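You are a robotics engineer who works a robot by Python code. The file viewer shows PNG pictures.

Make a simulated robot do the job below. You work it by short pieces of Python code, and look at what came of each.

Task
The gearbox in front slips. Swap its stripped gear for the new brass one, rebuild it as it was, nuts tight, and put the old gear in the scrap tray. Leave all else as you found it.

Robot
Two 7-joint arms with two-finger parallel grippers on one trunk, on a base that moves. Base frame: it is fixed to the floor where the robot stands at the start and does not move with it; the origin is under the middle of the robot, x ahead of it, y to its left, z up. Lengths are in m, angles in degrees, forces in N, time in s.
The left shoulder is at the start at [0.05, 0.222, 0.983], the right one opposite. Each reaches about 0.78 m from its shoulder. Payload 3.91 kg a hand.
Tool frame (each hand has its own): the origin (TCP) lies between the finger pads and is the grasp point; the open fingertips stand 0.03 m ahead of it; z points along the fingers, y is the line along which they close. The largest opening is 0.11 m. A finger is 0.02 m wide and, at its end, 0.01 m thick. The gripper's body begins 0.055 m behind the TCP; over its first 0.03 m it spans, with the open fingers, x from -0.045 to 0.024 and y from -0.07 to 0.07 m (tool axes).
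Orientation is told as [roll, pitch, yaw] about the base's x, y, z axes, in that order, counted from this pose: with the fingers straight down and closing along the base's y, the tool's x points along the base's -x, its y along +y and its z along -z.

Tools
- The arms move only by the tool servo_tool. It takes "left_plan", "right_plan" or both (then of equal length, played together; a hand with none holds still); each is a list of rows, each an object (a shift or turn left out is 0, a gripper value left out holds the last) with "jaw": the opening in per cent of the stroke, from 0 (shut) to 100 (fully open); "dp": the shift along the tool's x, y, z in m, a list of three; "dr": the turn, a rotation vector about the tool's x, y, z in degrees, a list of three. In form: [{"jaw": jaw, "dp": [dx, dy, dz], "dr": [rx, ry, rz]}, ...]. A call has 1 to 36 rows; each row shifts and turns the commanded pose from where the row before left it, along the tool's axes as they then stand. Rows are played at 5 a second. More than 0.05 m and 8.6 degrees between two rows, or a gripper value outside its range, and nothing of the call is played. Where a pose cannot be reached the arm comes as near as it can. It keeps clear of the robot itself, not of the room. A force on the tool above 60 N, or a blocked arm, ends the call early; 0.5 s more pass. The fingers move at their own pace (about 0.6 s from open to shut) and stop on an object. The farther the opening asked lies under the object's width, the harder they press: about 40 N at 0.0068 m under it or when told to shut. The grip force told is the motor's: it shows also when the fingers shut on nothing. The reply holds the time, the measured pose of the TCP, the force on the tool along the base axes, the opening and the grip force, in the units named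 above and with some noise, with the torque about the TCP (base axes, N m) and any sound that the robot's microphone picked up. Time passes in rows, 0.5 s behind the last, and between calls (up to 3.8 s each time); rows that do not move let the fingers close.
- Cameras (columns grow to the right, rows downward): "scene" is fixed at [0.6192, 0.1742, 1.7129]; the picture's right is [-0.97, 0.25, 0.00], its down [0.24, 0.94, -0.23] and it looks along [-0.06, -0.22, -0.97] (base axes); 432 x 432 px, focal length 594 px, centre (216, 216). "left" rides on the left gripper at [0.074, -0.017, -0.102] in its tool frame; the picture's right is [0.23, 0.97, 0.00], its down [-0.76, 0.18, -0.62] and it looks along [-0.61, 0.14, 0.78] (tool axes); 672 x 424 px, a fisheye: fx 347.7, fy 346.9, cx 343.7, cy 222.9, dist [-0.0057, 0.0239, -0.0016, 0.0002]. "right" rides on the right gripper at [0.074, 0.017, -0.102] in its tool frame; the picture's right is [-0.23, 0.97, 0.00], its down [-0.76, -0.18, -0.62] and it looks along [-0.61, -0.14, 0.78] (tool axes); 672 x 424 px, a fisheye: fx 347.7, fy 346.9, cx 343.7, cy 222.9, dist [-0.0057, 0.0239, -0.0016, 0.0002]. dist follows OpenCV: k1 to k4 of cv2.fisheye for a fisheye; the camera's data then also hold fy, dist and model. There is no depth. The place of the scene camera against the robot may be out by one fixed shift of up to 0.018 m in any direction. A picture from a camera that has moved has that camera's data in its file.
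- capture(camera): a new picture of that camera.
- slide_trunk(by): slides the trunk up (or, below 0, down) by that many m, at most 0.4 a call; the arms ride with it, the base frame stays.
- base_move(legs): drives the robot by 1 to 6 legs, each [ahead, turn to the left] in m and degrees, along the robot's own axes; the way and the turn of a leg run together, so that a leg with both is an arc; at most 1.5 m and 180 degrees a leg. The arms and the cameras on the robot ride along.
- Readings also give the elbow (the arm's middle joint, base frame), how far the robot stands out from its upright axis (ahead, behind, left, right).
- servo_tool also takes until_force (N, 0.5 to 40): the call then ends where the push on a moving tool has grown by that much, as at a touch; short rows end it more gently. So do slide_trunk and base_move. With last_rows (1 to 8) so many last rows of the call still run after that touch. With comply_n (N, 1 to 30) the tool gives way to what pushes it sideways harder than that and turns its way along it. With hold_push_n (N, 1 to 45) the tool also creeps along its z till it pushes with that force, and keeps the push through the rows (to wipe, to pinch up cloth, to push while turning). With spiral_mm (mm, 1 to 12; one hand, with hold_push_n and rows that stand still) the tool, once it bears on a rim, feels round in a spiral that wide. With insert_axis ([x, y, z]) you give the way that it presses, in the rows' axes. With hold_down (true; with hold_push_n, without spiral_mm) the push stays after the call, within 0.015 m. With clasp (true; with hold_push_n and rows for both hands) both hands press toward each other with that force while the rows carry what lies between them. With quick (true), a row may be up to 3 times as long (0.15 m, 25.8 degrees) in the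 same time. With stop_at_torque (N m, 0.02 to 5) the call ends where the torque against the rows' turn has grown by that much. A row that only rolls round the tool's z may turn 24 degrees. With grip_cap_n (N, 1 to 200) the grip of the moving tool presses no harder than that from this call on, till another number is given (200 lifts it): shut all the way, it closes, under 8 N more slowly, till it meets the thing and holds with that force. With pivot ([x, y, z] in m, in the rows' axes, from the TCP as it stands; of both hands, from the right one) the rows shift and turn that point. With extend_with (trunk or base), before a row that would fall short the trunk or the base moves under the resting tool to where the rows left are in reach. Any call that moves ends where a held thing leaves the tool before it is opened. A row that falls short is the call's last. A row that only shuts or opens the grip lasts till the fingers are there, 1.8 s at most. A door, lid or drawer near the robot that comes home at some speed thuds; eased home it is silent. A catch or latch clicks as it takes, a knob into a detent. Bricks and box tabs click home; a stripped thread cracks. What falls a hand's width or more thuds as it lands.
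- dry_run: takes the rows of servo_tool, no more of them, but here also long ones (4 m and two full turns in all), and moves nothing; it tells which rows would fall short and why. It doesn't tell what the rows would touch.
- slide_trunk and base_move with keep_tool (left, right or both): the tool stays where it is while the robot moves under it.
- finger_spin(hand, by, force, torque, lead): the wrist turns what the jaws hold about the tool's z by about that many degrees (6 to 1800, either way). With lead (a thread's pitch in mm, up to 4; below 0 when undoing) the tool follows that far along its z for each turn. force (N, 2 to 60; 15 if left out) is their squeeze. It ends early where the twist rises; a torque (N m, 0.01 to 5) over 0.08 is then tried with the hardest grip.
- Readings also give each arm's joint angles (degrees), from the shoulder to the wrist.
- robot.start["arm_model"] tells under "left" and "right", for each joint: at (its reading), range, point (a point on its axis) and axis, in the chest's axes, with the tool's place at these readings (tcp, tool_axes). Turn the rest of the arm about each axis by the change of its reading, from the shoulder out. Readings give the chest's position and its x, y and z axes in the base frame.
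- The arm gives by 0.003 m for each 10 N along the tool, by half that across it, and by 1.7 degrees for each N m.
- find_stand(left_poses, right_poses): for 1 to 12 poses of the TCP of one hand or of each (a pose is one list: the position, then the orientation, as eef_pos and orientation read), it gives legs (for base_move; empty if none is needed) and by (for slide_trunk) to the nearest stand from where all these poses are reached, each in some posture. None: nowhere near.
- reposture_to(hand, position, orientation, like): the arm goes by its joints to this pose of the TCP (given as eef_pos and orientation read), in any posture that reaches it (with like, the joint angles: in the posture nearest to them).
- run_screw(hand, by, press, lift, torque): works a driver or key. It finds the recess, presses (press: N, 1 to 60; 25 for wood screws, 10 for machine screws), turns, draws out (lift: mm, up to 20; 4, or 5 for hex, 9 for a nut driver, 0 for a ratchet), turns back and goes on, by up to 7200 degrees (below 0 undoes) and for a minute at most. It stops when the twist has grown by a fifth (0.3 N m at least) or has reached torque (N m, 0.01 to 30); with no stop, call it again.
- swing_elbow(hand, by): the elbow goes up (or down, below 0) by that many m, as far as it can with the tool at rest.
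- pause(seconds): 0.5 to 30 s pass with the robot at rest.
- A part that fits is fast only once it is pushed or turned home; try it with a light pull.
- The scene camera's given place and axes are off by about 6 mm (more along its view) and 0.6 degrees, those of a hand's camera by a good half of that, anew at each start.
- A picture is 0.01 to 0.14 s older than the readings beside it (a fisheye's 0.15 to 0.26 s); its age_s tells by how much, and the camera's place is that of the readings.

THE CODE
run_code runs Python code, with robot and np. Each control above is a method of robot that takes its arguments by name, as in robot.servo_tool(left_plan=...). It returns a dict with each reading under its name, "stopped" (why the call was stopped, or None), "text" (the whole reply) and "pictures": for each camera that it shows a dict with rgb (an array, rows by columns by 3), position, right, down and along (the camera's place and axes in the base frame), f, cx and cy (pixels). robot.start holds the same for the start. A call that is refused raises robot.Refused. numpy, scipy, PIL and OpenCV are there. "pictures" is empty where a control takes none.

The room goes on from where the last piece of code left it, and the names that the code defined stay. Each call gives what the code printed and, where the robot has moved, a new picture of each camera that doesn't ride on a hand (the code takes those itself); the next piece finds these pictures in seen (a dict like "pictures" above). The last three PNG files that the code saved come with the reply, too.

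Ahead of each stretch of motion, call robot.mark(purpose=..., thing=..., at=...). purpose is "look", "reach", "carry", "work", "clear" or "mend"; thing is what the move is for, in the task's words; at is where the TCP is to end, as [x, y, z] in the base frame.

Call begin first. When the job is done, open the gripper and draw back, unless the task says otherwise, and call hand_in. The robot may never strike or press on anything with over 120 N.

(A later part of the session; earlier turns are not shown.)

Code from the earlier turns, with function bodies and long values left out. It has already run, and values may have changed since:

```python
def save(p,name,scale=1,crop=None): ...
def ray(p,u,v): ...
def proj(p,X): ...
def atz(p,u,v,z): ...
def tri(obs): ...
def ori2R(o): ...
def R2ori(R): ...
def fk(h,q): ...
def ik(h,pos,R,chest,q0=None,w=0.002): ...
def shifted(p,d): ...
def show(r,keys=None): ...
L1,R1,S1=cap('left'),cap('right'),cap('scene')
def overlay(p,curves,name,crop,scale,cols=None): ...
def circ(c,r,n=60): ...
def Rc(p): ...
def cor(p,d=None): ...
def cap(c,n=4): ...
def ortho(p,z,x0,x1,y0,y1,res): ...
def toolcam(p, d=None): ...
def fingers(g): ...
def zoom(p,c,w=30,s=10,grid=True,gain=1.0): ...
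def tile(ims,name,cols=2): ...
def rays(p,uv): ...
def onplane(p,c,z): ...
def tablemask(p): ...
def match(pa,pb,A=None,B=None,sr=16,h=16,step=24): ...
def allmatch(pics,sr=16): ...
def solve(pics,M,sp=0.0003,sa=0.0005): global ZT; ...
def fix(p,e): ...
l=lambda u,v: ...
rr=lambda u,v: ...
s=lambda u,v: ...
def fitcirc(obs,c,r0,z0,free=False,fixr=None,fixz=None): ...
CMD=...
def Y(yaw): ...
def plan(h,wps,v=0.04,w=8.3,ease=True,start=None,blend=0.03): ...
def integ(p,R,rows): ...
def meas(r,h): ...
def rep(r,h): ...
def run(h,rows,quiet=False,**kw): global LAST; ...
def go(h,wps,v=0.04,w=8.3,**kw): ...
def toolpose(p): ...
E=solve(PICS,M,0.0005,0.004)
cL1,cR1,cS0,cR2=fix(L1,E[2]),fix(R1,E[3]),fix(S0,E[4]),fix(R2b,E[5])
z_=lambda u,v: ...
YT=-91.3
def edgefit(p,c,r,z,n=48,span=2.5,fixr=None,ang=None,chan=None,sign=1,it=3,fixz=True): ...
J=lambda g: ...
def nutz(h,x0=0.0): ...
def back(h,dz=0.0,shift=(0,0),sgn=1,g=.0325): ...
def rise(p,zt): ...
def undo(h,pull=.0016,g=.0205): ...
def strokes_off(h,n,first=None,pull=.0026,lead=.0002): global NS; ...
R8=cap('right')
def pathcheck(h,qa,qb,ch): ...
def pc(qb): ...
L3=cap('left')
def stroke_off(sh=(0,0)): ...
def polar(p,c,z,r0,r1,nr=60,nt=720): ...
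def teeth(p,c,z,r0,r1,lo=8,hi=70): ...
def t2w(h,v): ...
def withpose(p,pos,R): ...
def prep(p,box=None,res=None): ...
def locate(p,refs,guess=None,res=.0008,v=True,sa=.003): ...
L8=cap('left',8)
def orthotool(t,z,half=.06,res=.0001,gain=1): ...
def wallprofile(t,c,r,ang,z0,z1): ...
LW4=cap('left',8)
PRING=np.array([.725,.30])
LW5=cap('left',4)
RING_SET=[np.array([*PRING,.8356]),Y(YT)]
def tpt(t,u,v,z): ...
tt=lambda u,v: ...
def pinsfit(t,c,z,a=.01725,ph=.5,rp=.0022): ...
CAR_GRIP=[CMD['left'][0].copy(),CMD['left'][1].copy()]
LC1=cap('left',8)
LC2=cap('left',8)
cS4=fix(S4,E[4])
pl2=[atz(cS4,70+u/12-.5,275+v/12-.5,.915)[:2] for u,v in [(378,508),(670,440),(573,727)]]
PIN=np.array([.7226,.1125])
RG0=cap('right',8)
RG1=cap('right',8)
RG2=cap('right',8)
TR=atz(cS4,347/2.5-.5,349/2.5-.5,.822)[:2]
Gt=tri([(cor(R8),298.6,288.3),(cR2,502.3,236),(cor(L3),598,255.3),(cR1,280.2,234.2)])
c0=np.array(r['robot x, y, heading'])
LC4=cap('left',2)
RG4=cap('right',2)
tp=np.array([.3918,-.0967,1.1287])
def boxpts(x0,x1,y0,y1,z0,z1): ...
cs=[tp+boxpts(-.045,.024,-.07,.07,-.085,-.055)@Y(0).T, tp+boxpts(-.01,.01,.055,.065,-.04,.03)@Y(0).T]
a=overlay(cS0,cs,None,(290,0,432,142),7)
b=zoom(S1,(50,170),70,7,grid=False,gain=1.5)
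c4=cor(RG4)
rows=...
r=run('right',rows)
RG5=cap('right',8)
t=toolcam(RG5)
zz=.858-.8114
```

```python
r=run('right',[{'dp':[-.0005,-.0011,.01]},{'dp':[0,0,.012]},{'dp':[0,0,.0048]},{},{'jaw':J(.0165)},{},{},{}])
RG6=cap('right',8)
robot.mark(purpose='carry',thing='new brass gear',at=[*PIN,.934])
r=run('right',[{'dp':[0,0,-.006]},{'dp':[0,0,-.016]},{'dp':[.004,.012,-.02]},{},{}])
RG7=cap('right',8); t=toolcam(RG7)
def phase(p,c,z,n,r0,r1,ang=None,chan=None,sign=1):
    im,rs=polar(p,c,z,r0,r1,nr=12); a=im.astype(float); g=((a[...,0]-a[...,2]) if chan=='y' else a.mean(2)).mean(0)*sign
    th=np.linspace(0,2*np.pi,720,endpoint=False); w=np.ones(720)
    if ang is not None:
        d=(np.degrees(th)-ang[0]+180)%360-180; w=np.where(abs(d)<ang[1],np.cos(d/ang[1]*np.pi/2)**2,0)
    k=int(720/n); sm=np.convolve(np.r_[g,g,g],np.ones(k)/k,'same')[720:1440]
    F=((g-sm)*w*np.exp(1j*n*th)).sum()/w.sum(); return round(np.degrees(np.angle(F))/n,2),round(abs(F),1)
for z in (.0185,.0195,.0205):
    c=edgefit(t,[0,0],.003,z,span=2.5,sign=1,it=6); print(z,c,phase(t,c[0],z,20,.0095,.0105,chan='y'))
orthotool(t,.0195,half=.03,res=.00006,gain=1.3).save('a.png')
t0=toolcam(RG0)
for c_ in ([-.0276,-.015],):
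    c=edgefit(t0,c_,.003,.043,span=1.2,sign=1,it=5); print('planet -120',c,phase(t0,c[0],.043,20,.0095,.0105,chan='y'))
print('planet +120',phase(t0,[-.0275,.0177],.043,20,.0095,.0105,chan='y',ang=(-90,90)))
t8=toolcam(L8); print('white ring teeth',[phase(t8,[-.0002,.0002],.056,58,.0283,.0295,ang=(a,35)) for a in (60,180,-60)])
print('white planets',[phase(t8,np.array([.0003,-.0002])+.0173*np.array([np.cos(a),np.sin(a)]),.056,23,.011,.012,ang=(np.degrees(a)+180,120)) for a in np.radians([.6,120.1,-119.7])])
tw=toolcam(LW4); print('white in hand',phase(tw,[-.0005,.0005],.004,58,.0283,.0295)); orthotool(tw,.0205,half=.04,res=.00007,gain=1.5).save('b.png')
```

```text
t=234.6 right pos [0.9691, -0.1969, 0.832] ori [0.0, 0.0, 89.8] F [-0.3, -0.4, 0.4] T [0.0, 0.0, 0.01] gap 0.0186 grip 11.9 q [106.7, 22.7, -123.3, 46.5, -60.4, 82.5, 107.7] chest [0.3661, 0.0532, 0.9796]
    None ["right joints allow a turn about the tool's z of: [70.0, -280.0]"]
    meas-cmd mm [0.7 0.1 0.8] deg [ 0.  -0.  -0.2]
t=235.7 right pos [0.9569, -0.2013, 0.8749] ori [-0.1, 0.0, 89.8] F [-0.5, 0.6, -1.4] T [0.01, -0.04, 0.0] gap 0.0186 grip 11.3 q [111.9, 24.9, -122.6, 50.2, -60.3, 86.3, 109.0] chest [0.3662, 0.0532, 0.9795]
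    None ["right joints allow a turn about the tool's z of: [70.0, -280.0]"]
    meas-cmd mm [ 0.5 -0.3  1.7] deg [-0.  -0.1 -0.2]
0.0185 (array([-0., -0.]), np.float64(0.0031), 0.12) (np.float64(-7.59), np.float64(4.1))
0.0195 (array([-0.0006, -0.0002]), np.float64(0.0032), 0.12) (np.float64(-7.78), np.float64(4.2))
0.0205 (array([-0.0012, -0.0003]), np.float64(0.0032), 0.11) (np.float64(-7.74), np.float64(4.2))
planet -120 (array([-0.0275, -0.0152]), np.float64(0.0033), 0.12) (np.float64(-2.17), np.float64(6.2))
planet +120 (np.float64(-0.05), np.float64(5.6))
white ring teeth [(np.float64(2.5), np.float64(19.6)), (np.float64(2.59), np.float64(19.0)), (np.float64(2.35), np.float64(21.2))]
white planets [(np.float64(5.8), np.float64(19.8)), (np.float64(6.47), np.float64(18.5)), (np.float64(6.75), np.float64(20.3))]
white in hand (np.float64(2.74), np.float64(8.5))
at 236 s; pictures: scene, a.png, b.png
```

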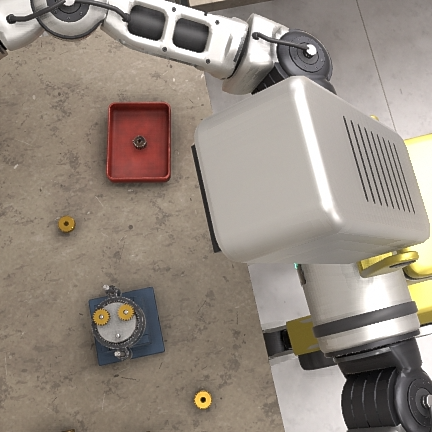

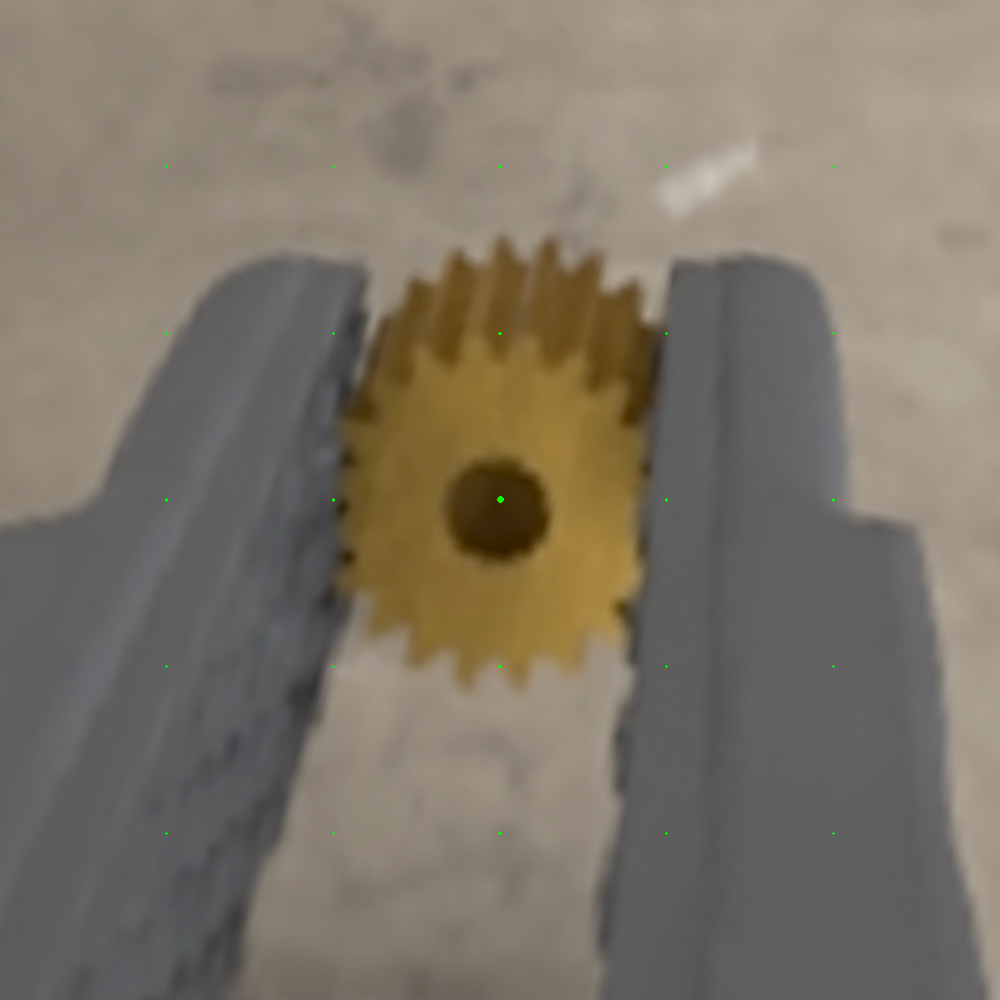

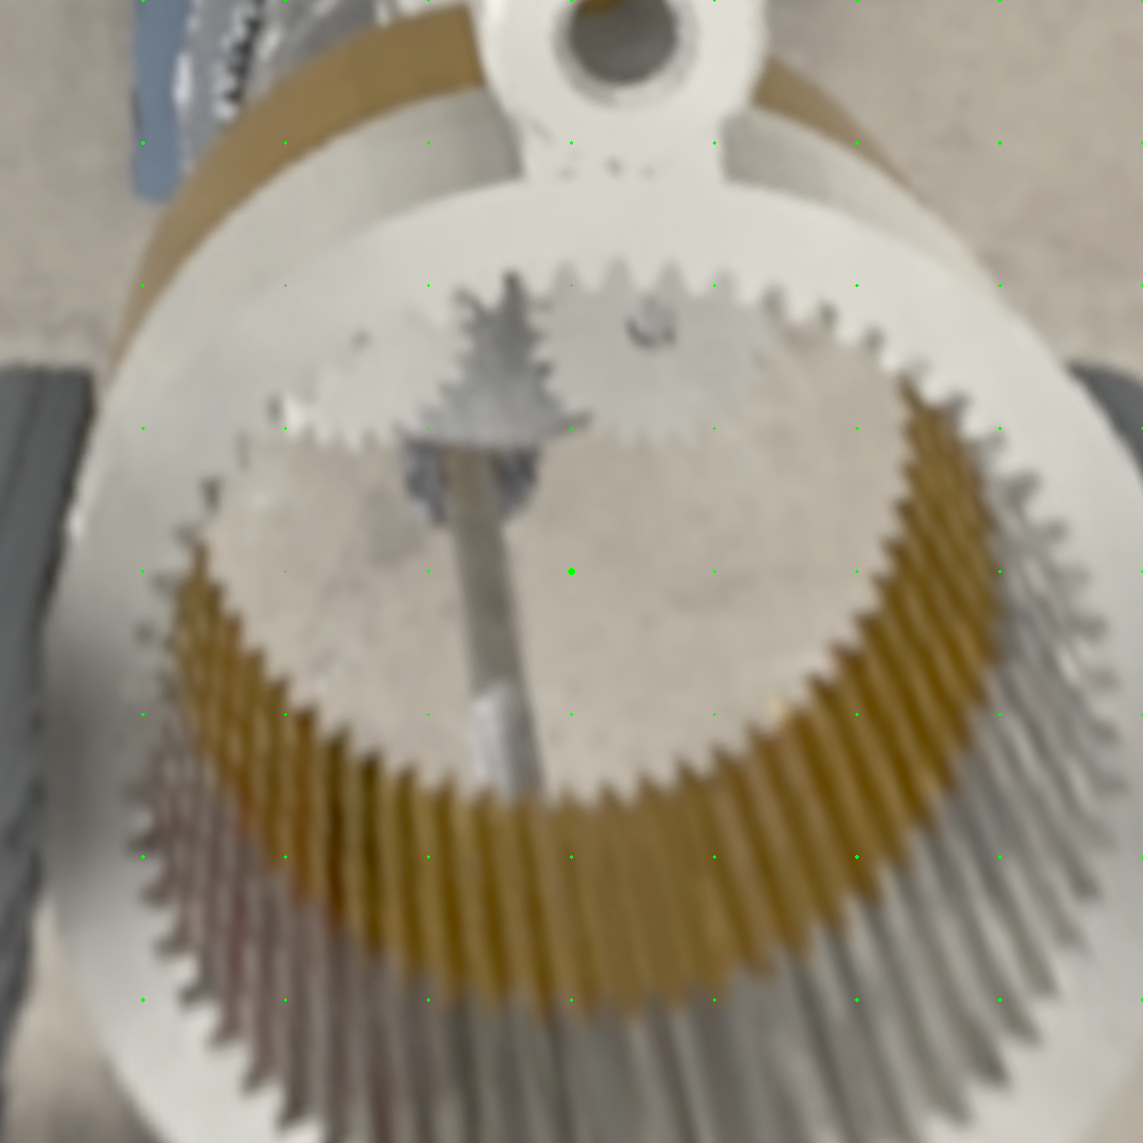

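```python
rows=plan('right',[([.87,-.20,.93],Y(-240),None),([.78,-.10,.99],Y(-180),None),([.728,.08,1.0],Y(-108),None),([.7235,.1127,.99],Y(-99),None),([.7235,.1127,.953],None,None)],v=.035)+[{},{},{},{}]
print(len(rows),robot.dry_run(right_plan=rows)['text'])
r=run('right',rows)
RG8=cap('right',8); t=toolcam(RG8); save(RG8,'r.png',2)
zz=.0375; orthotool(t,zz,half=.05,res=.0001,gain=1.3).save('a.png')
print('gear',edgefit(t,[0,0],.003,.0195,span=2.5,sign=1,it=6))
```

```text
28 every row is in reach
t=241.4 right pos [0.7227, 0.1142, 0.9534] ori [0.0, 0.2, -99.1] F [0.1, -0.6, 0.4] T [0.03, 0.0, -0.03] gap 0.0187 grip 10.1 q [119.6, 4.6, -91.7, 88.7, -60.5, 91.2, 3.4] chest [0.3661, 0.0532, 0.9794]
    None ["right joints allow a turn about the tool's z of: [200.0, -180.0]"]
    meas-cmd mm [-0.8  1.5  0.4] deg [ 0.2 -0.  -0.1]
gear (array([-0.0006, -0.0002]), np.float64(0.0031), 0.12)
at 241 s; pictures: scene, r.png, a.png
```

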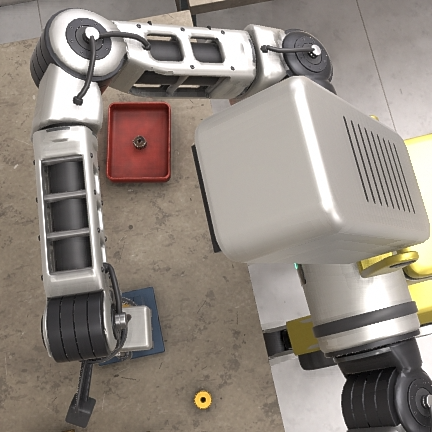

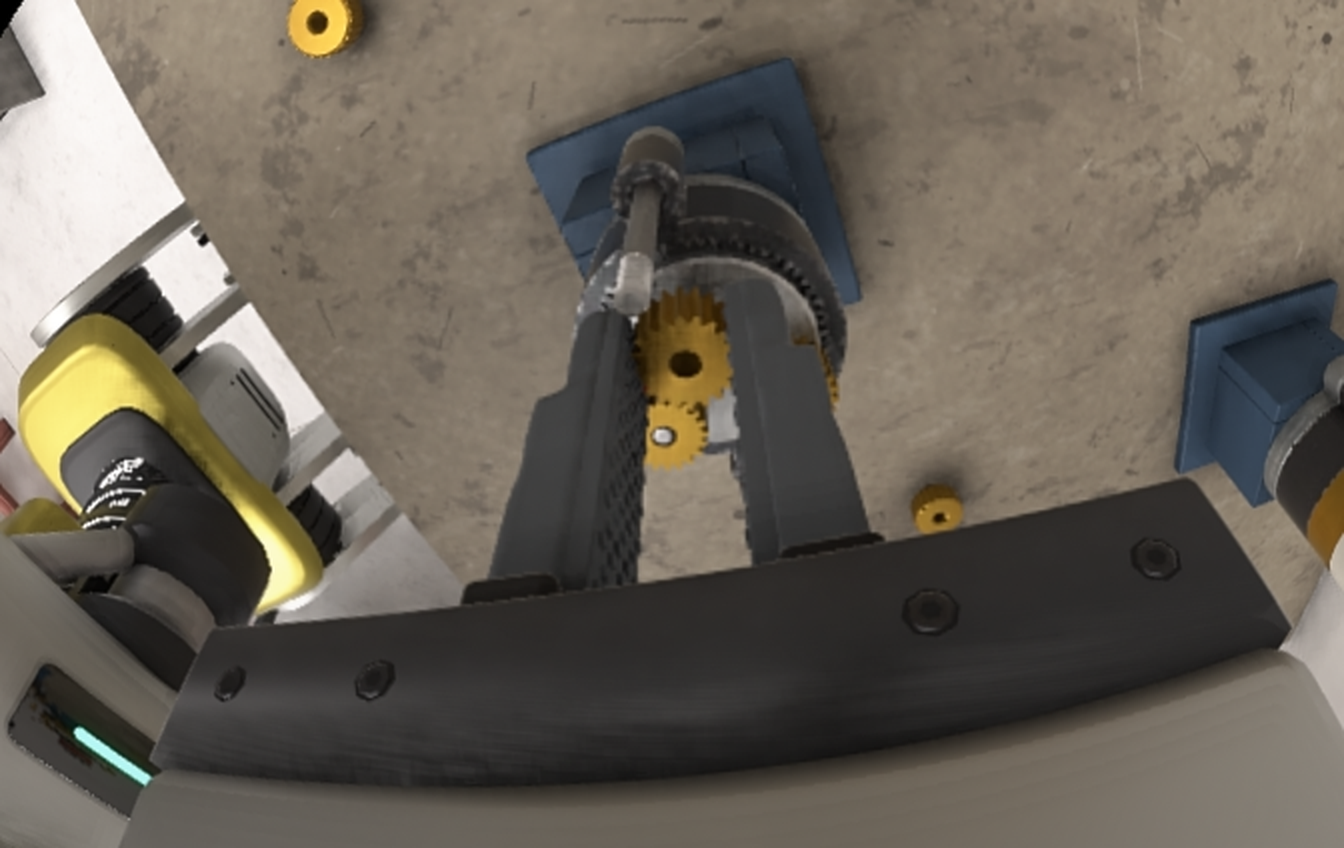

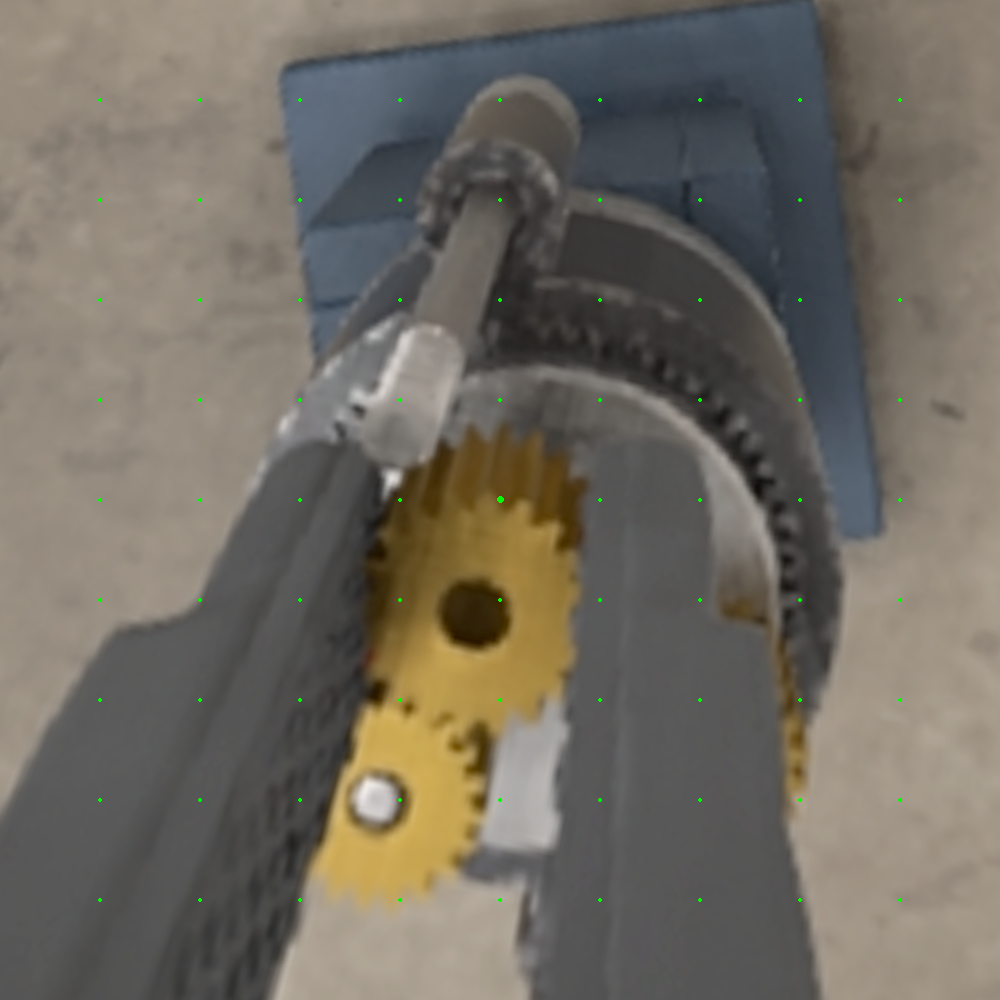

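```python
w0=withpose(RG0,np.array([.7226,.1125,.9573]),ori2R([-.1,-.05,-91.5]))
pa,Ra=locate(RG1,[w0]); w1=withpose(RG1,pa,Ra)
pb,Rb=locate(RG2,[w0]); pc_,Rc_=locate(RG8,[w0,w1]); w8=withpose(RG8,pc_,Rc_)
for z in (.9135,.9145,.9155):
    a=edgefit(w0,[.7238,.113],.0025,z,span=1.2,sign=-1,it=5)[0]; b=edgefit(w1,[.7238,.113],.0025,z,span=1.2,sign=-1,it=5)[0]
    n0=edgefit(w0,[.7068,.0853],.0033,z,span=1.2,sign=1,it=5)[0]; n8=edgefit(w8,[.7068,.0853],.0033,z,span=1.2,sign=1,it=5)[0]
    print(z,'pin',a,b,'neighbour',n0,n8,'pin in tool now',(Rc_.T@(np.array([*a,z])-pc_)).round(4),'via neighbour',(Rc_.T@(np.array([*(a-n0+n8),z])-pc_)).round(4))
```

```text
locate n 169 med 0.03 pos [0.7239 0.1132 0.9332] ori [ -0.13  -0.12 -91.5 ] shift [ 1.5  0.8 -1.6]
locate n 183 med 0.03 pos [0.7247 0.1133 0.9582] ori [ -0.13  -0.1  -91.5 ] shift [ 1.9  0.4 -1. ]
locate n 338 med 0.03 pos [0.7244 0.1139 0.9534] ori [-7.000e-02  3.000e-01 -9.924e+01] shift [ 2.3 -0.  -0.4]
0.9135 pin [0.7236 0.113 ] [0.7231 0.113 ] neighbour [0.7065 0.0848] [0.7066 0.0848] pin in tool now [-0.0012 -0.0005  0.0399] via neighbour [-0.0012 -0.0005  0.0399]
0.9145 pin [0.7237 0.1135] [0.7233 0.1136] neighbour [0.7067 0.0855] [0.7069 0.0855] pin in tool now [-0.0007 -0.0005  0.0389] via neighbour [-0.0007 -0.0003  0.0389]
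0.9155 pin [0.7239 0.114 ] [0.7234 0.1142] neighbour [0.707  0.0862] [0.7072 0.0862] pin in tool now [-0.0002 -0.0004  0.0379] via neighbour [-0.0002 -0.0002  0.0379]
at 241 s; pictures: none, as the robot has not moved
```

```python
r=run('right',[{'dp':[0,-.0002,.003]}]+[{'dp':[0,0,.002]}]*11,until_force=3)
RG9=cap('right',4); t=toolcam(RG9); locate(RG9,[w0,w1]); orthotool(t,.0195,half=.035,res=.00007,gain=1.3).save('a.png')
```

```text
t=244.1 right pos [0.7238, 0.1123, 0.9349] ori [0.0, 0.2, -99.1] F [1.2, 0.5, 0.7] T [0.03, -0.04, -0.02] gap 0.0187 grip 11.0 q [118.0, 4.9, -93.0, 90.6, -62.2, 89.2, 4.2] chest [0.3661, 0.0532, 0.9793]
    stopped in row 11 (right hand): the force on the tool changed by as much as was asked; the commanded pose now lies on the row's line, as far along as the tool got ["right joints allow a turn about the tool's z of: [200.0, -180.0]", "stopped in row 11 (right hand): the force on the tool changed by as much as was asked; the commanded pose now lies on the row's line, as far along as the tool got"]
    meas-cmd mm [ 0.5 -0.4  6.9] deg [ 0.2 -0.  -0.1]
locate n 336 med 0.04 pos [0.7253 0.113  0.9349] ori [-8.000e-02  2.900e-01 -9.927e+01] shift [ 2.6  0.5 -0.8]
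at 244 s; pictures: scene, a.png
```

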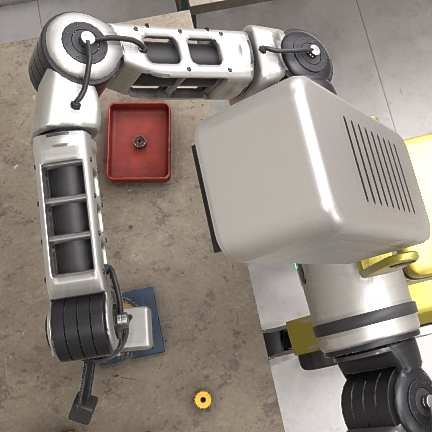

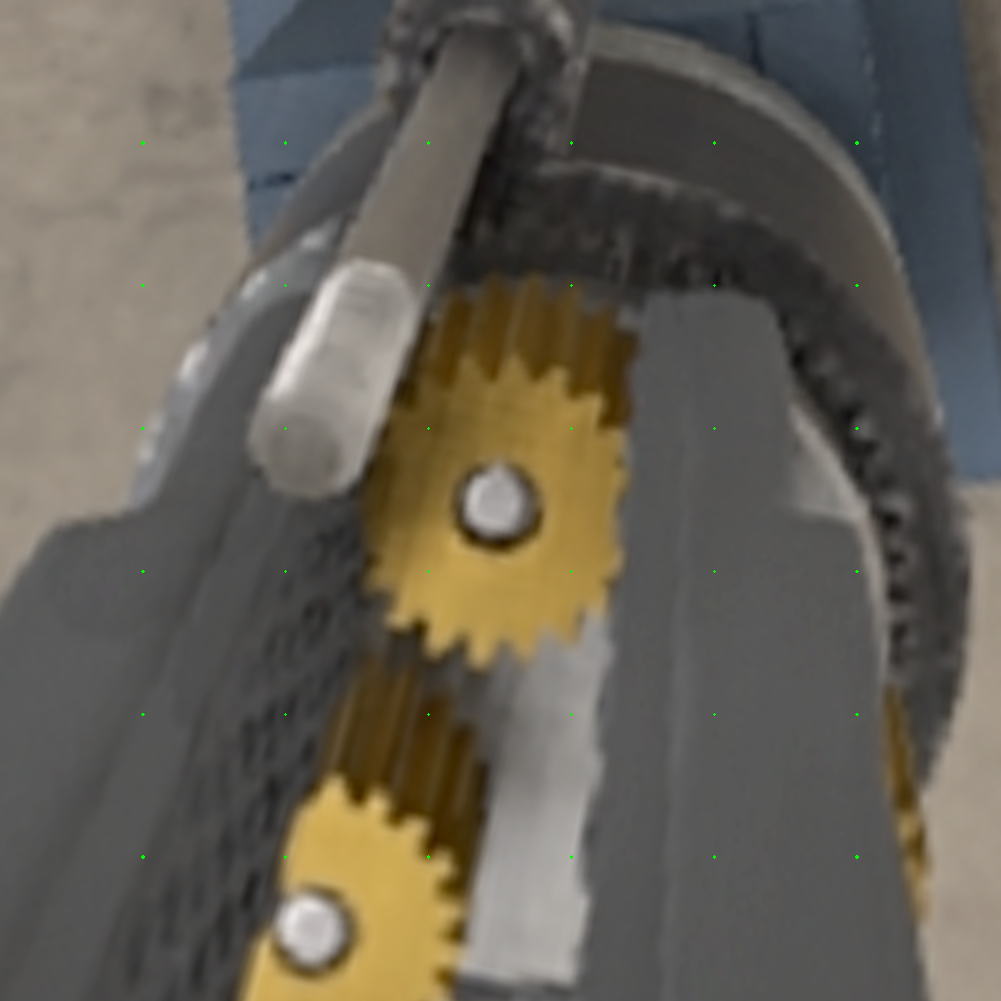

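```python
CMD['right']=[np.array([.7236,.1126,.9347]),Y(-99.05)]
r=run('right',[{'dp':[0,0,.0015]},{},{},{}])
robot.mark(purpose='clear',thing='new brass gear',at=[.755,-.085,.985])
r=run('right',[{'jaw':J(.031),'dp':[0,0,-.001]},{},{'dp':[0,0,-.008]},{'dp':[0,0,-.012]}],quiet=True)
p0=CMD['right'][0]
rows=plan('right',[([p0[0],p0[1],.992],None,None),([.728,.085,1.0],Y(-88),None),([.75,-.04,1.0],Y(-25),.04),([.755,-.085,.985],Y(15),None)],v=.035)+[{},{},{}]
r=run('right',rows)
RG10=cap('right',8); save(RG10,'r.png',5,(440,0,672,170)); S5=cap('scene',12); save(S5,'s.png',12,(70,275,160,365))
```

```text
t=245.0 right pos [0.7238, 0.1124, 0.9349] ori [0.0, -0.1, -99.1] F [-0.4, 0.2, 3.6] T [0.01, 0.0, 0.0] gap 0.0187 grip 10.6 q [118.0, 4.8, -93.1, 90.4, -62.2, 89.4, 4.1] chest [0.366, 0.0532, 0.9794]
    None ["right joints allow a turn about the tool's z of: [200.0, -180.0]"]
    meas-cmd mm [ 0.2 -0.2  1.7] deg [-0.1  0.  -0. ]
t=250.3 right pos [0.755, -0.0845, 0.9859] ori [0.0, 0.0, 14.8] F [-0.3, 0.0, 1.2] T [0.0, 0.01, -0.01] gap 0.0403 grip 0.1 q [118.5, 37.9, -88.0, 101.8, -63.4, 103.8, -127.0] chest [0.3659, 0.0535, 0.9784]
    None ["right joints allow a turn about the tool's z of: [330.0, -50.0]"]
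    meas-cmd mm [0.  0.5 0.9] deg [ 0.   0.  -0.2]
at 250 s; pictures: scene, r.png, s.png
```

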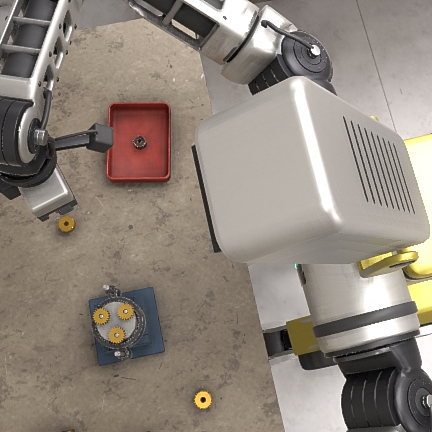

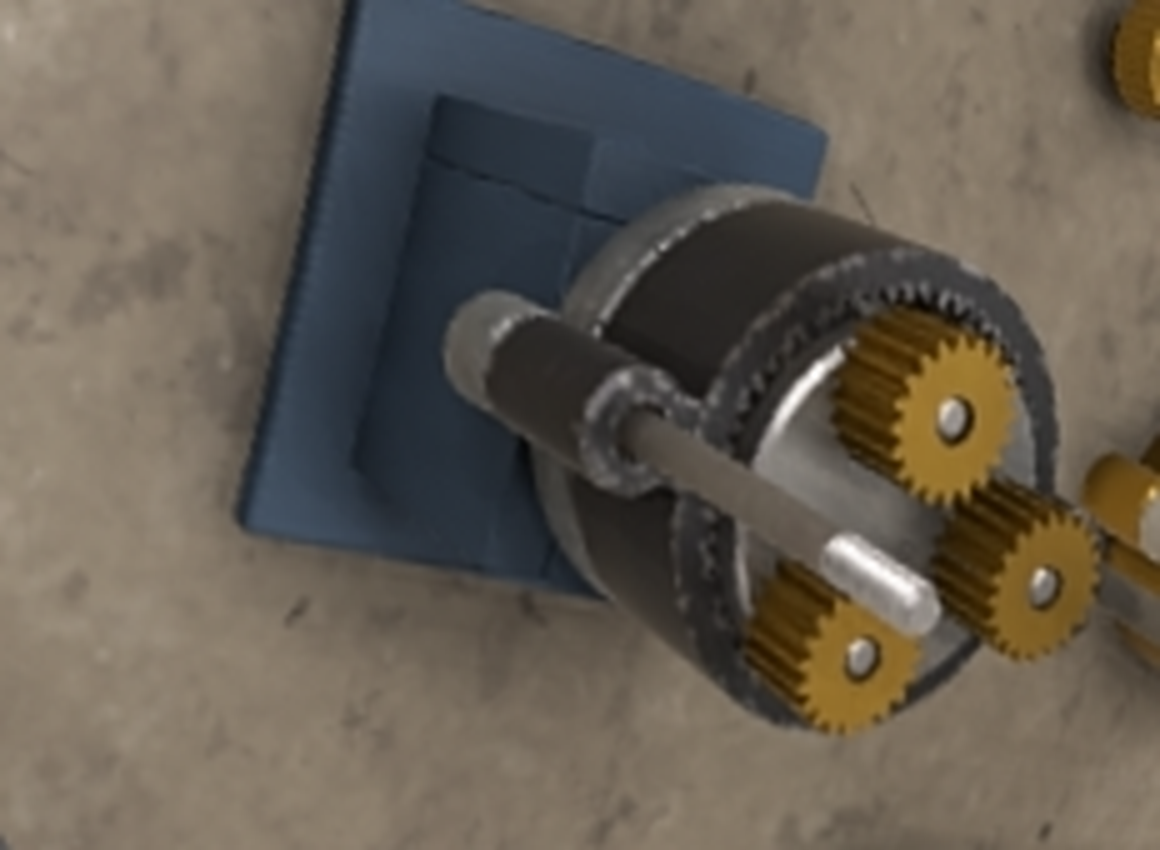

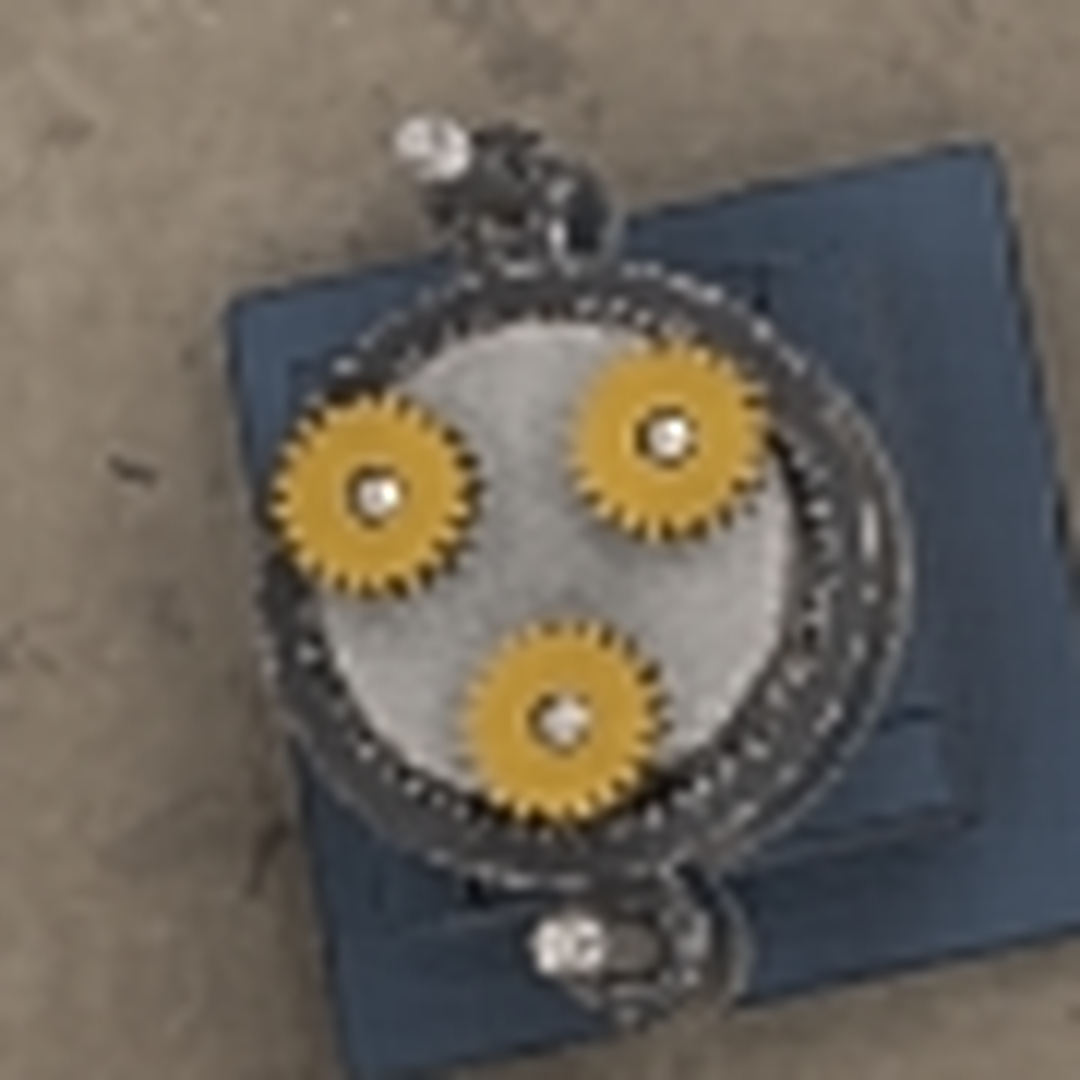

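```python
cS5=fix(S5,E[4])
def pl_scene(p,guess,z=.915):
    return np.array([edgefit(p,g,.0103,z,span=2.5,sign=-1,it=5,chan='y',fixr=.0103)[0] for g in guess])
a=pl_scene(cS4,pl2[:2]); b=pl_scene(cS5,pl2); print(a,b,b.mean(0))
robot.mark(purpose='carry',thing='top carrier',at=CAR_GRIP[0].tolist())
g=CAR_GRIP[0]+[.0003,-.0008,0]
rows=plan('left',[([.735,.18,1.012],Y(YT),None),([g[0],g[1]+.003,1.008],None,None),([g[0],g[1],.995],None,None),([g[0],g[1],.963],None,None)],v=.03)+[{},{},{},{}]
r=run('left',rows)
LC5=cap('left',8); t=toolcam(LC5); print(pinsfit(t,[-.0063,0],.0106)); save(LC5,'l.png',2)
wc1=withpose(LC1,CAR_GRIP[0],ori2R([0,-.1,-91.4]))
p2,R2_=locate(LC2,[wc1]); wc2=withpose(LC2,p2,R2_)
p5,R5_=locate(LC5,[wc1,wc2]); wc5=withpose(LC5,p5,R5_)
RC5=cap('right',8); save(RC5,'r.png',5,(440,0,672,170))
print('sun at',p5+R5_@[-.0062,0,.035],'orig',CAR_GRIP[0]+ori2R([0,-.1,-91.4])@[-.0062,0,.035])
```

```text
[[0.739  0.0837]
 [0.7057 0.085 ]] [[0.739  0.0825]
 [0.7058 0.0844]
 [0.7235 0.1118]] [0.72276667 0.0929    ]
t=253.4 left pos [0.7225, 0.1017, 0.9632] ori [0.0, -0.1, -91.4] F [0.0, -0.9, -1.7] T [0.01, 0.01, 0.0] gap 0.0534 grip 23.5 q [123.0, 24.2, -93.9, 103.4, 121.7, -92.5, -12.8] chest [0.3659, 0.0534, 0.9789]
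    None ["left joints allow a turn about the tool's z of: [170.0, -220.0]"]
    meas-cmd mm [-0.3  1.8  0.2] deg [-0.1  0.  -0.1]
(array([-0.0062,  0.    ]), [(np.float64(0.0173), np.float64(0.6)), (np.float64(0.0175), np.float64(120.1)), (np.float64(0.0175), np.float64(-119.0))])
locate n 183 med 0.04 pos [0.722  0.1001 0.9629] ori [ 5.000e-02 -9.000e-02 -9.139e+01] shift [-1.   0.2  1.3]
locate n 375 med 0.05 pos [0.7215 0.1016 0.9651] ori [ 3.000e-02 -8.000e-02 -9.141e+01] shift [-0.1 -0.2  2. ]
sun at [0.72133073 0.09539704 0.9300869 ] orig [0.72230355 0.09443675 0.90761087]
at 253 s; pictures: scene, l.png, r.png
```

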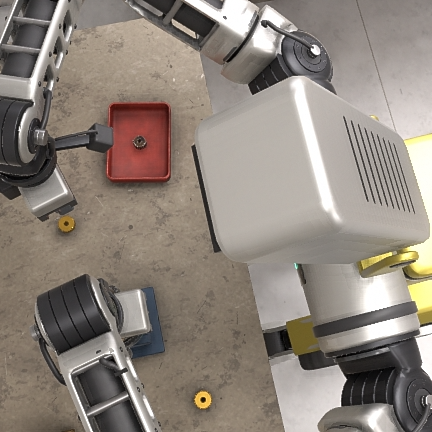

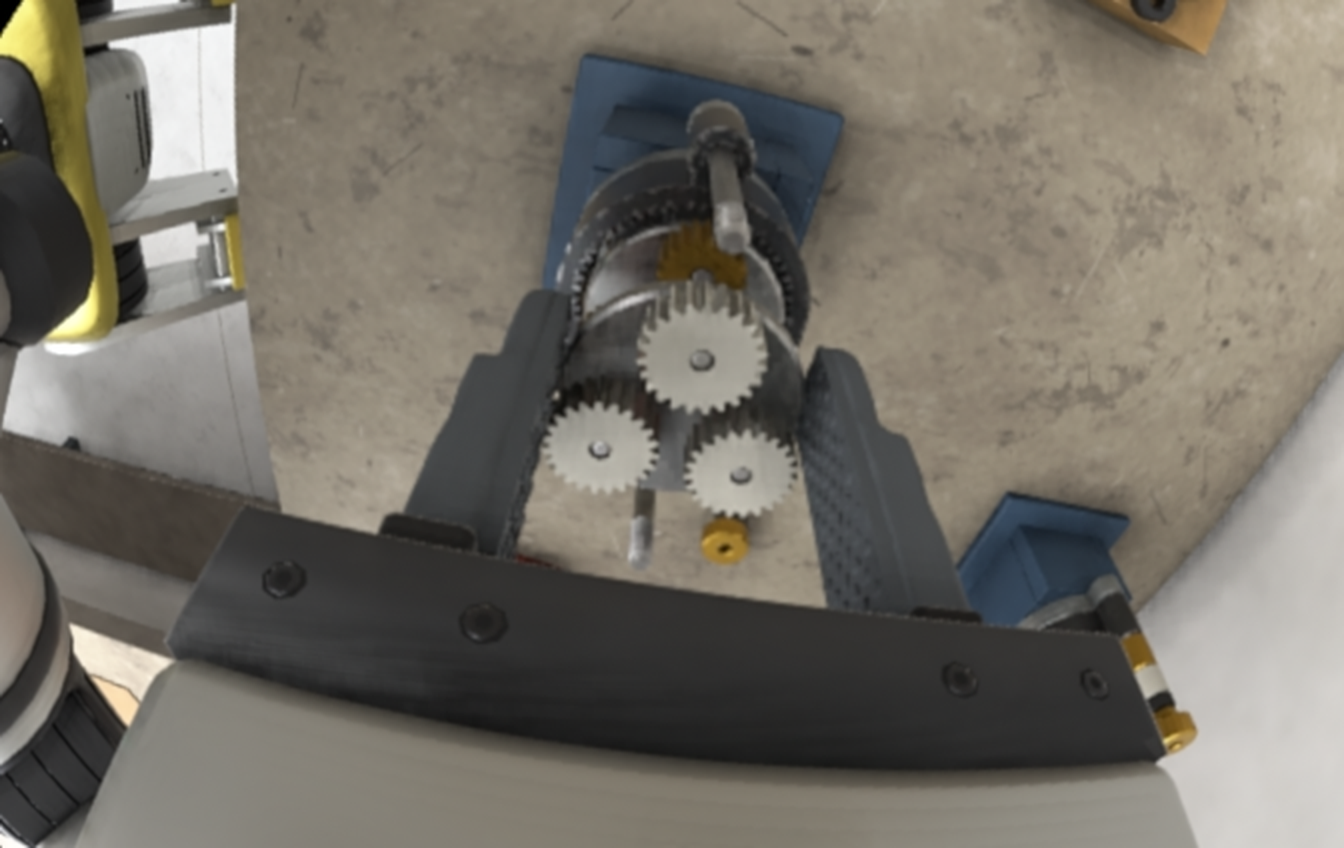

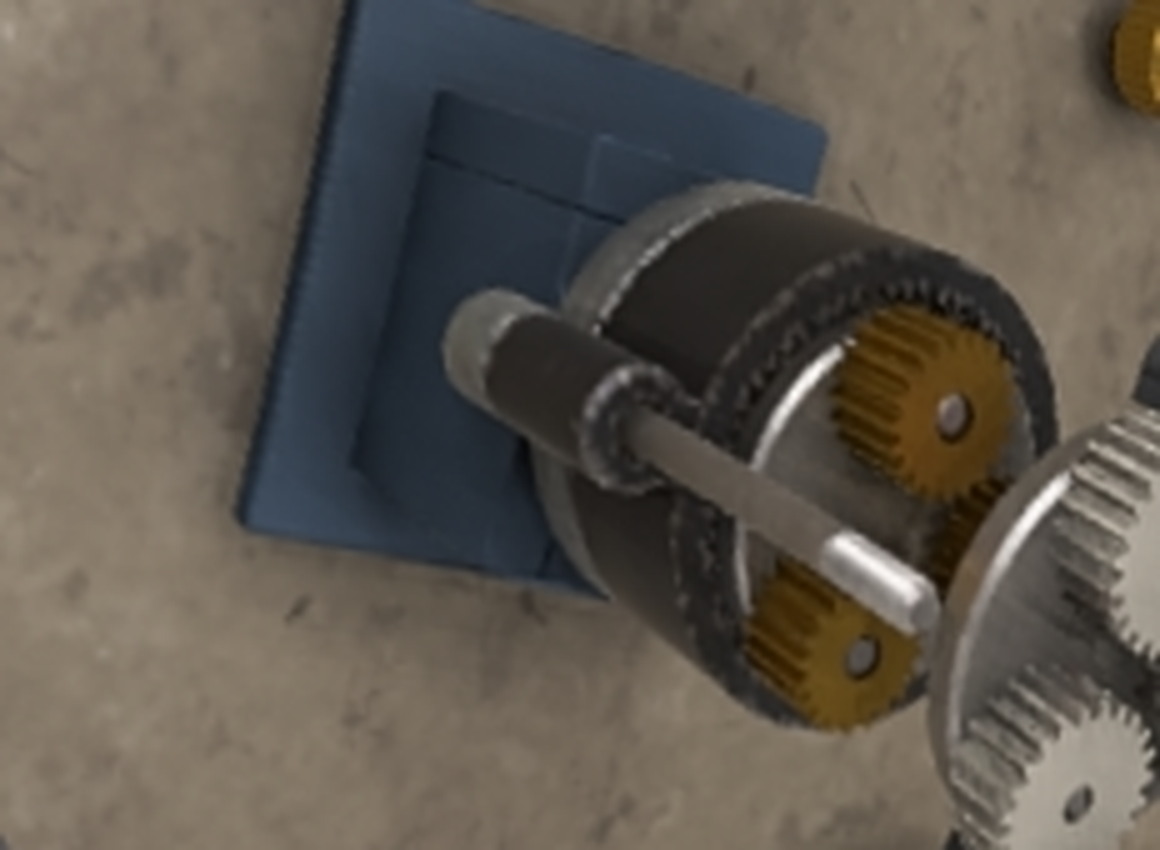

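```python
def w2t(h,v): return (CMD[h][1].T@np.array(v,float)).tolist()
r=run('left',[{'dp':w2t('left',[.0012,-.0014,-.003])},{'dp':[0,0,.004]},{},{},{}],quiet=True)
LC6=cap('left',4); p6,R6_=locate(LC6,[wc1,wc2]); sun=p6+R6_@[-.0062,0,.035]; e=np.array([.7225,.0940])-sun[:2]; print(sun,e)
r=run('left',[{'dp':w2t('left',[e[0],e[1],-.001])}]+[{'dp':[0,0,.002]}]*10,until_force=3.5)
LC7=cap('left',4); p7,R7_=locate(LC7,[wc1,wc2]); print('sun',p7+R7_@[-.0062,0,.035], pinsfit(toolcam(LC7),[-.0063,0],.0106))
RC7=cap('right',8); save(RC7,'r.png',5,(440,0,672,170))
```

```text
locate n 376 med 0.04 pos [0.7217 0.1003 0.9577] ori [ 2.00e-02 -6.00e-02 -9.14e+01] shift [-0.2 -0.6  0.1]
[0.72158742 0.09407411 0.9226663 ] [ 9.12582636e-04 -7.41051544e-05]
t=257.1 left pos [0.7234, 0.1011, 0.9423] ori [0.0, -0.1, -91.4] F [0.2, 0.1, 0.0] T [0.02, 0.02, 0.02] gap 0.0534 grip 23.7 q [121.6, 24.1, -96.0, 105.2, 119.8, -89.6, -12.2] chest [0.3658, 0.0534, 0.9784]
    stopped in row 11 (left hand): the force on the tool changed by as much as was asked; the commanded pose now lies on the row's line, as far along as the tool got ["left joints allow a turn about the tool's z of: [170.0, -220.0]", "stopped in row 11 (left hand): the force on the tool changed by as much as was asked; the commanded pose now lies on the row's line, as far along as the tool got"]
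    meas-cmd mm [-1.5  2.7  7.3] deg [-0.1  0.  -0.1]
locate n 371 med 0.04 pos [0.7231 0.0995 0.9426] ori [ -0.    -0.11 -91.4 ] shift [-0.3  0.5  2. ]
sun [0.72294121 0.09325914 0.90759898] (array([-0.0062,  0.0001]), [(np.float64(0.0173), np.float64(0.4)), (np.float64(0.0175), np.float64(120.2)), (np.float64(0.0175), np.float64(-119.1))])
at 257 s; pictures: scene, r.png
```

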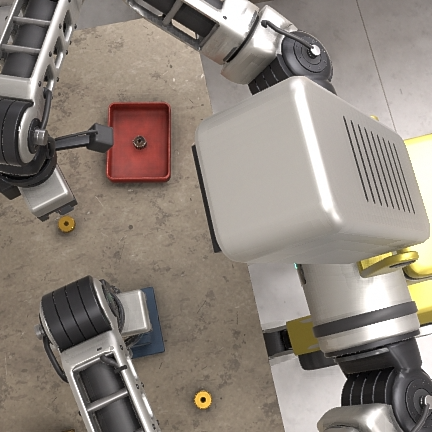

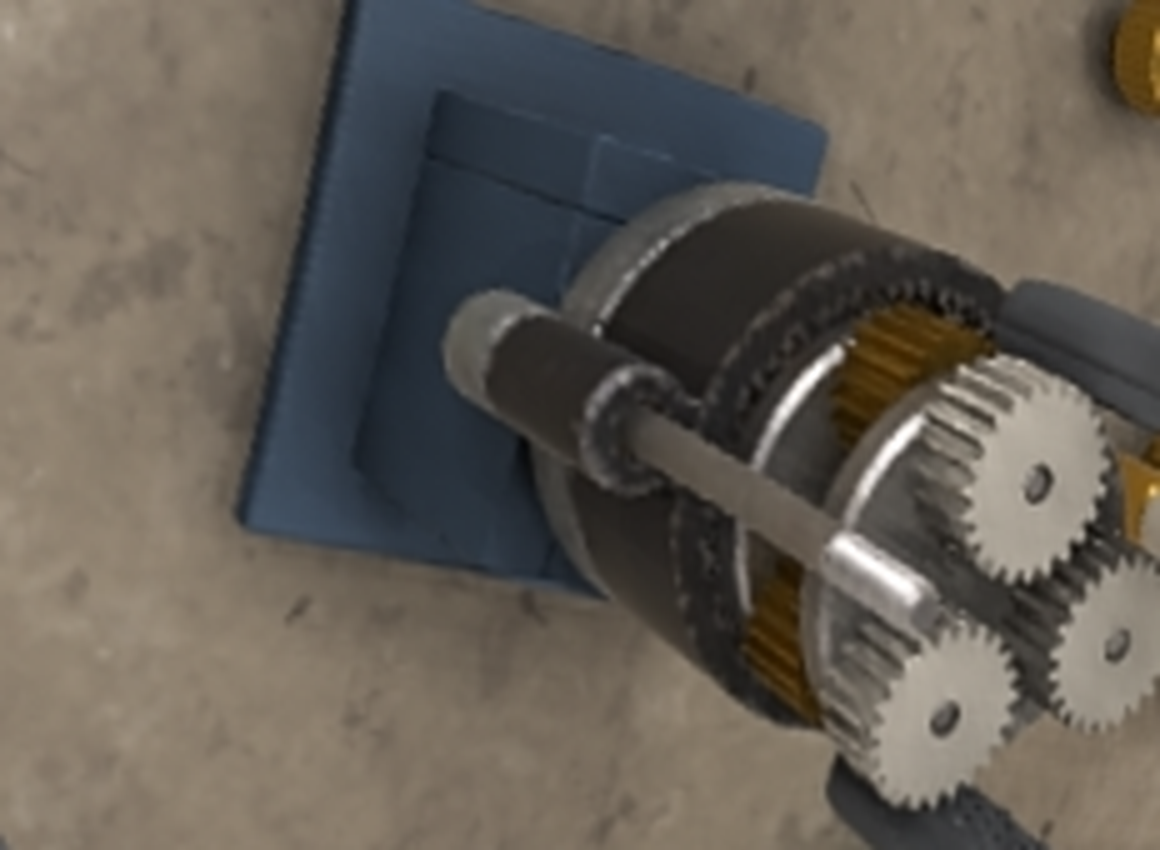

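```python
CMD['left']=[np.array([.7231,.0995,.9426]),Y(YT)]
r=run('left',[{'dp':w2t('left',[-.0006,.0013,0])},{},{},{}])
LC8=cap('left',4); p8,R8_=locate(LC8,[wc1,wc2]); print('sun',p8+R8_@[-.0062,0,.035], pinsfit(toolcam(LC8),[-.0063,0],.0106))
```

```text
t=258.0 left pos [0.7229, 0.1015, 0.942] ori [-0.1, -0.1, -91.4] F [-0.6, 0.2, 0.0] T [-0.05, 0.0, 0.01] gap 0.0534 grip 23.8 q [121.6, 24.3, -96.0, 105.6, 119.9, -89.6, -12.1] chest [0.3658, 0.0534, 0.9785]
    None ["left joints allow a turn about the tool's z of: [170.0, -220.0]"]
    meas-cmd mm [ 0.4  0.7 -0.6] deg [-0.1  0.1 -0.1]
locate n 371 med 0.03 pos [0.7223 0.1005 0.9426] ori [-1.000e-02 -1.400e-01 -9.142e+01] shift [ 0.8 -0.1 -0.8]
sun [0.72209242 0.09422334 0.90759439] (array([-0.0062,  0.    ]), [(np.float64(0.0173), np.float64(0.6)), (np.float64(0.0175), np.float64(120.1)), (np.float64(0.0175), np.float64(-119.0))])
at 258 s; pictures: scene
```

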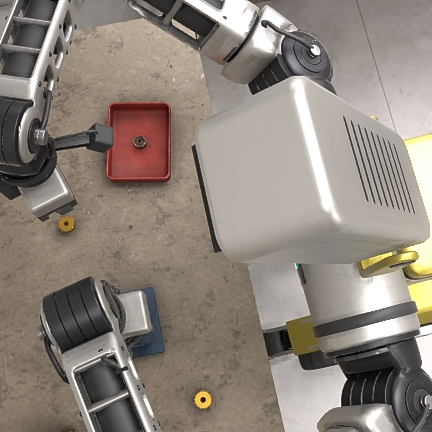

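```python
CMD['left']=[np.array([.7224,.1006,.9426]),Y(YT)]
robot.mark(purpose='clear',thing='top carrier',at=[.7224,.1006,1.0])
r=run('left',[{'jaw':J(.07)},{},{'dp':[0,0,-.012]},{'dp':[0,0,-.025]}],quiet=True)
robot.mark(purpose='reach',thing='white and bronze rings',at=RING_SET[0].tolist())
rows=plan('left',[([.7226,.11,1.0],None,None),([.724,.20,.995],None,.087),([.725,.288,.92],None,None),([*PRING,.875],None,None)],v=.035)+[{},{},{},{}]
r=run('left',rows)
LR0=cap('left',8); save(LR0,'l.png',2)
ws=withpose(LW5,RING_SET[0],ori2R([0,0,-91.4])); pr,Rr_=locate(LR0,[ws]); wr=withpose(LR0,pr,Rr_)
def ringfit(p,c,z,yaw0):
    top=edgefit(p,c,.035,z,span=2,sign=-1,it=5,n=72,ang=(yaw0+110,yaw0+250))
    d=np.array([np.cos(np.radians(yaw0)),np.sin(np.radians(yaw0))])
    l1=edgefit(p,np.array(c)+.043*d,.004,z,span=1.5,it=5); l2=edgefit(p,np.array(c)-.043*d,.004,z,span=1.5,it=5)
    return top,l1,l2
print(ringfit(ws,PRING,.8335,88.6)); print(ringfit(wr,PRING,.8335,88.6))
S6=cap('scene',12); save(S6,'s.png',12,(70,275,160,365))
```

```text
t=262.3 left pos [0.7269, 0.2983, 0.8729] ori [-0.3, -0.2, -91.5] F [-0.2, -0.7, 0.1] T [0.01, 0.02, -0.01] gap 0.0871 grip 0.1 q [114.6, 62.5, -101.5, 120.8, 105.3, -93.3, -34.1] chest [0.3652, 0.0533, 0.9812]
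    None ["left joints allow a turn about the tool's z of: [140.0, -210.0]"]
    meas-cmd mm [ 1.9 -1.7 -2.1] deg [-0.2  0.3 -0.2]
locate n 51 med 0.05 pos [0.7262 0.2993 0.8743] ori [-4.000e-02 -6.000e-02 -9.141e+01] shift [ 0.4 -0.2  0.8]
((array([0.7254, 0.3001]), np.float64(0.035), 0.1), (array([0.7264, 0.3438]), np.float64(0.0033), 0.08), (array([0.7231, 0.2568]), np.float64(0.0042), 0.4))
((array([0.7252, 0.3004]), np.float64(0.0351), 0.12), (array([0.7262, 0.3438]), np.float64(0.0033), 0.09), (array([0.7235, 0.2583]), np.float64(0.0032), 0.12))
at 262 s; pictures: scene, l.png, s.png
```

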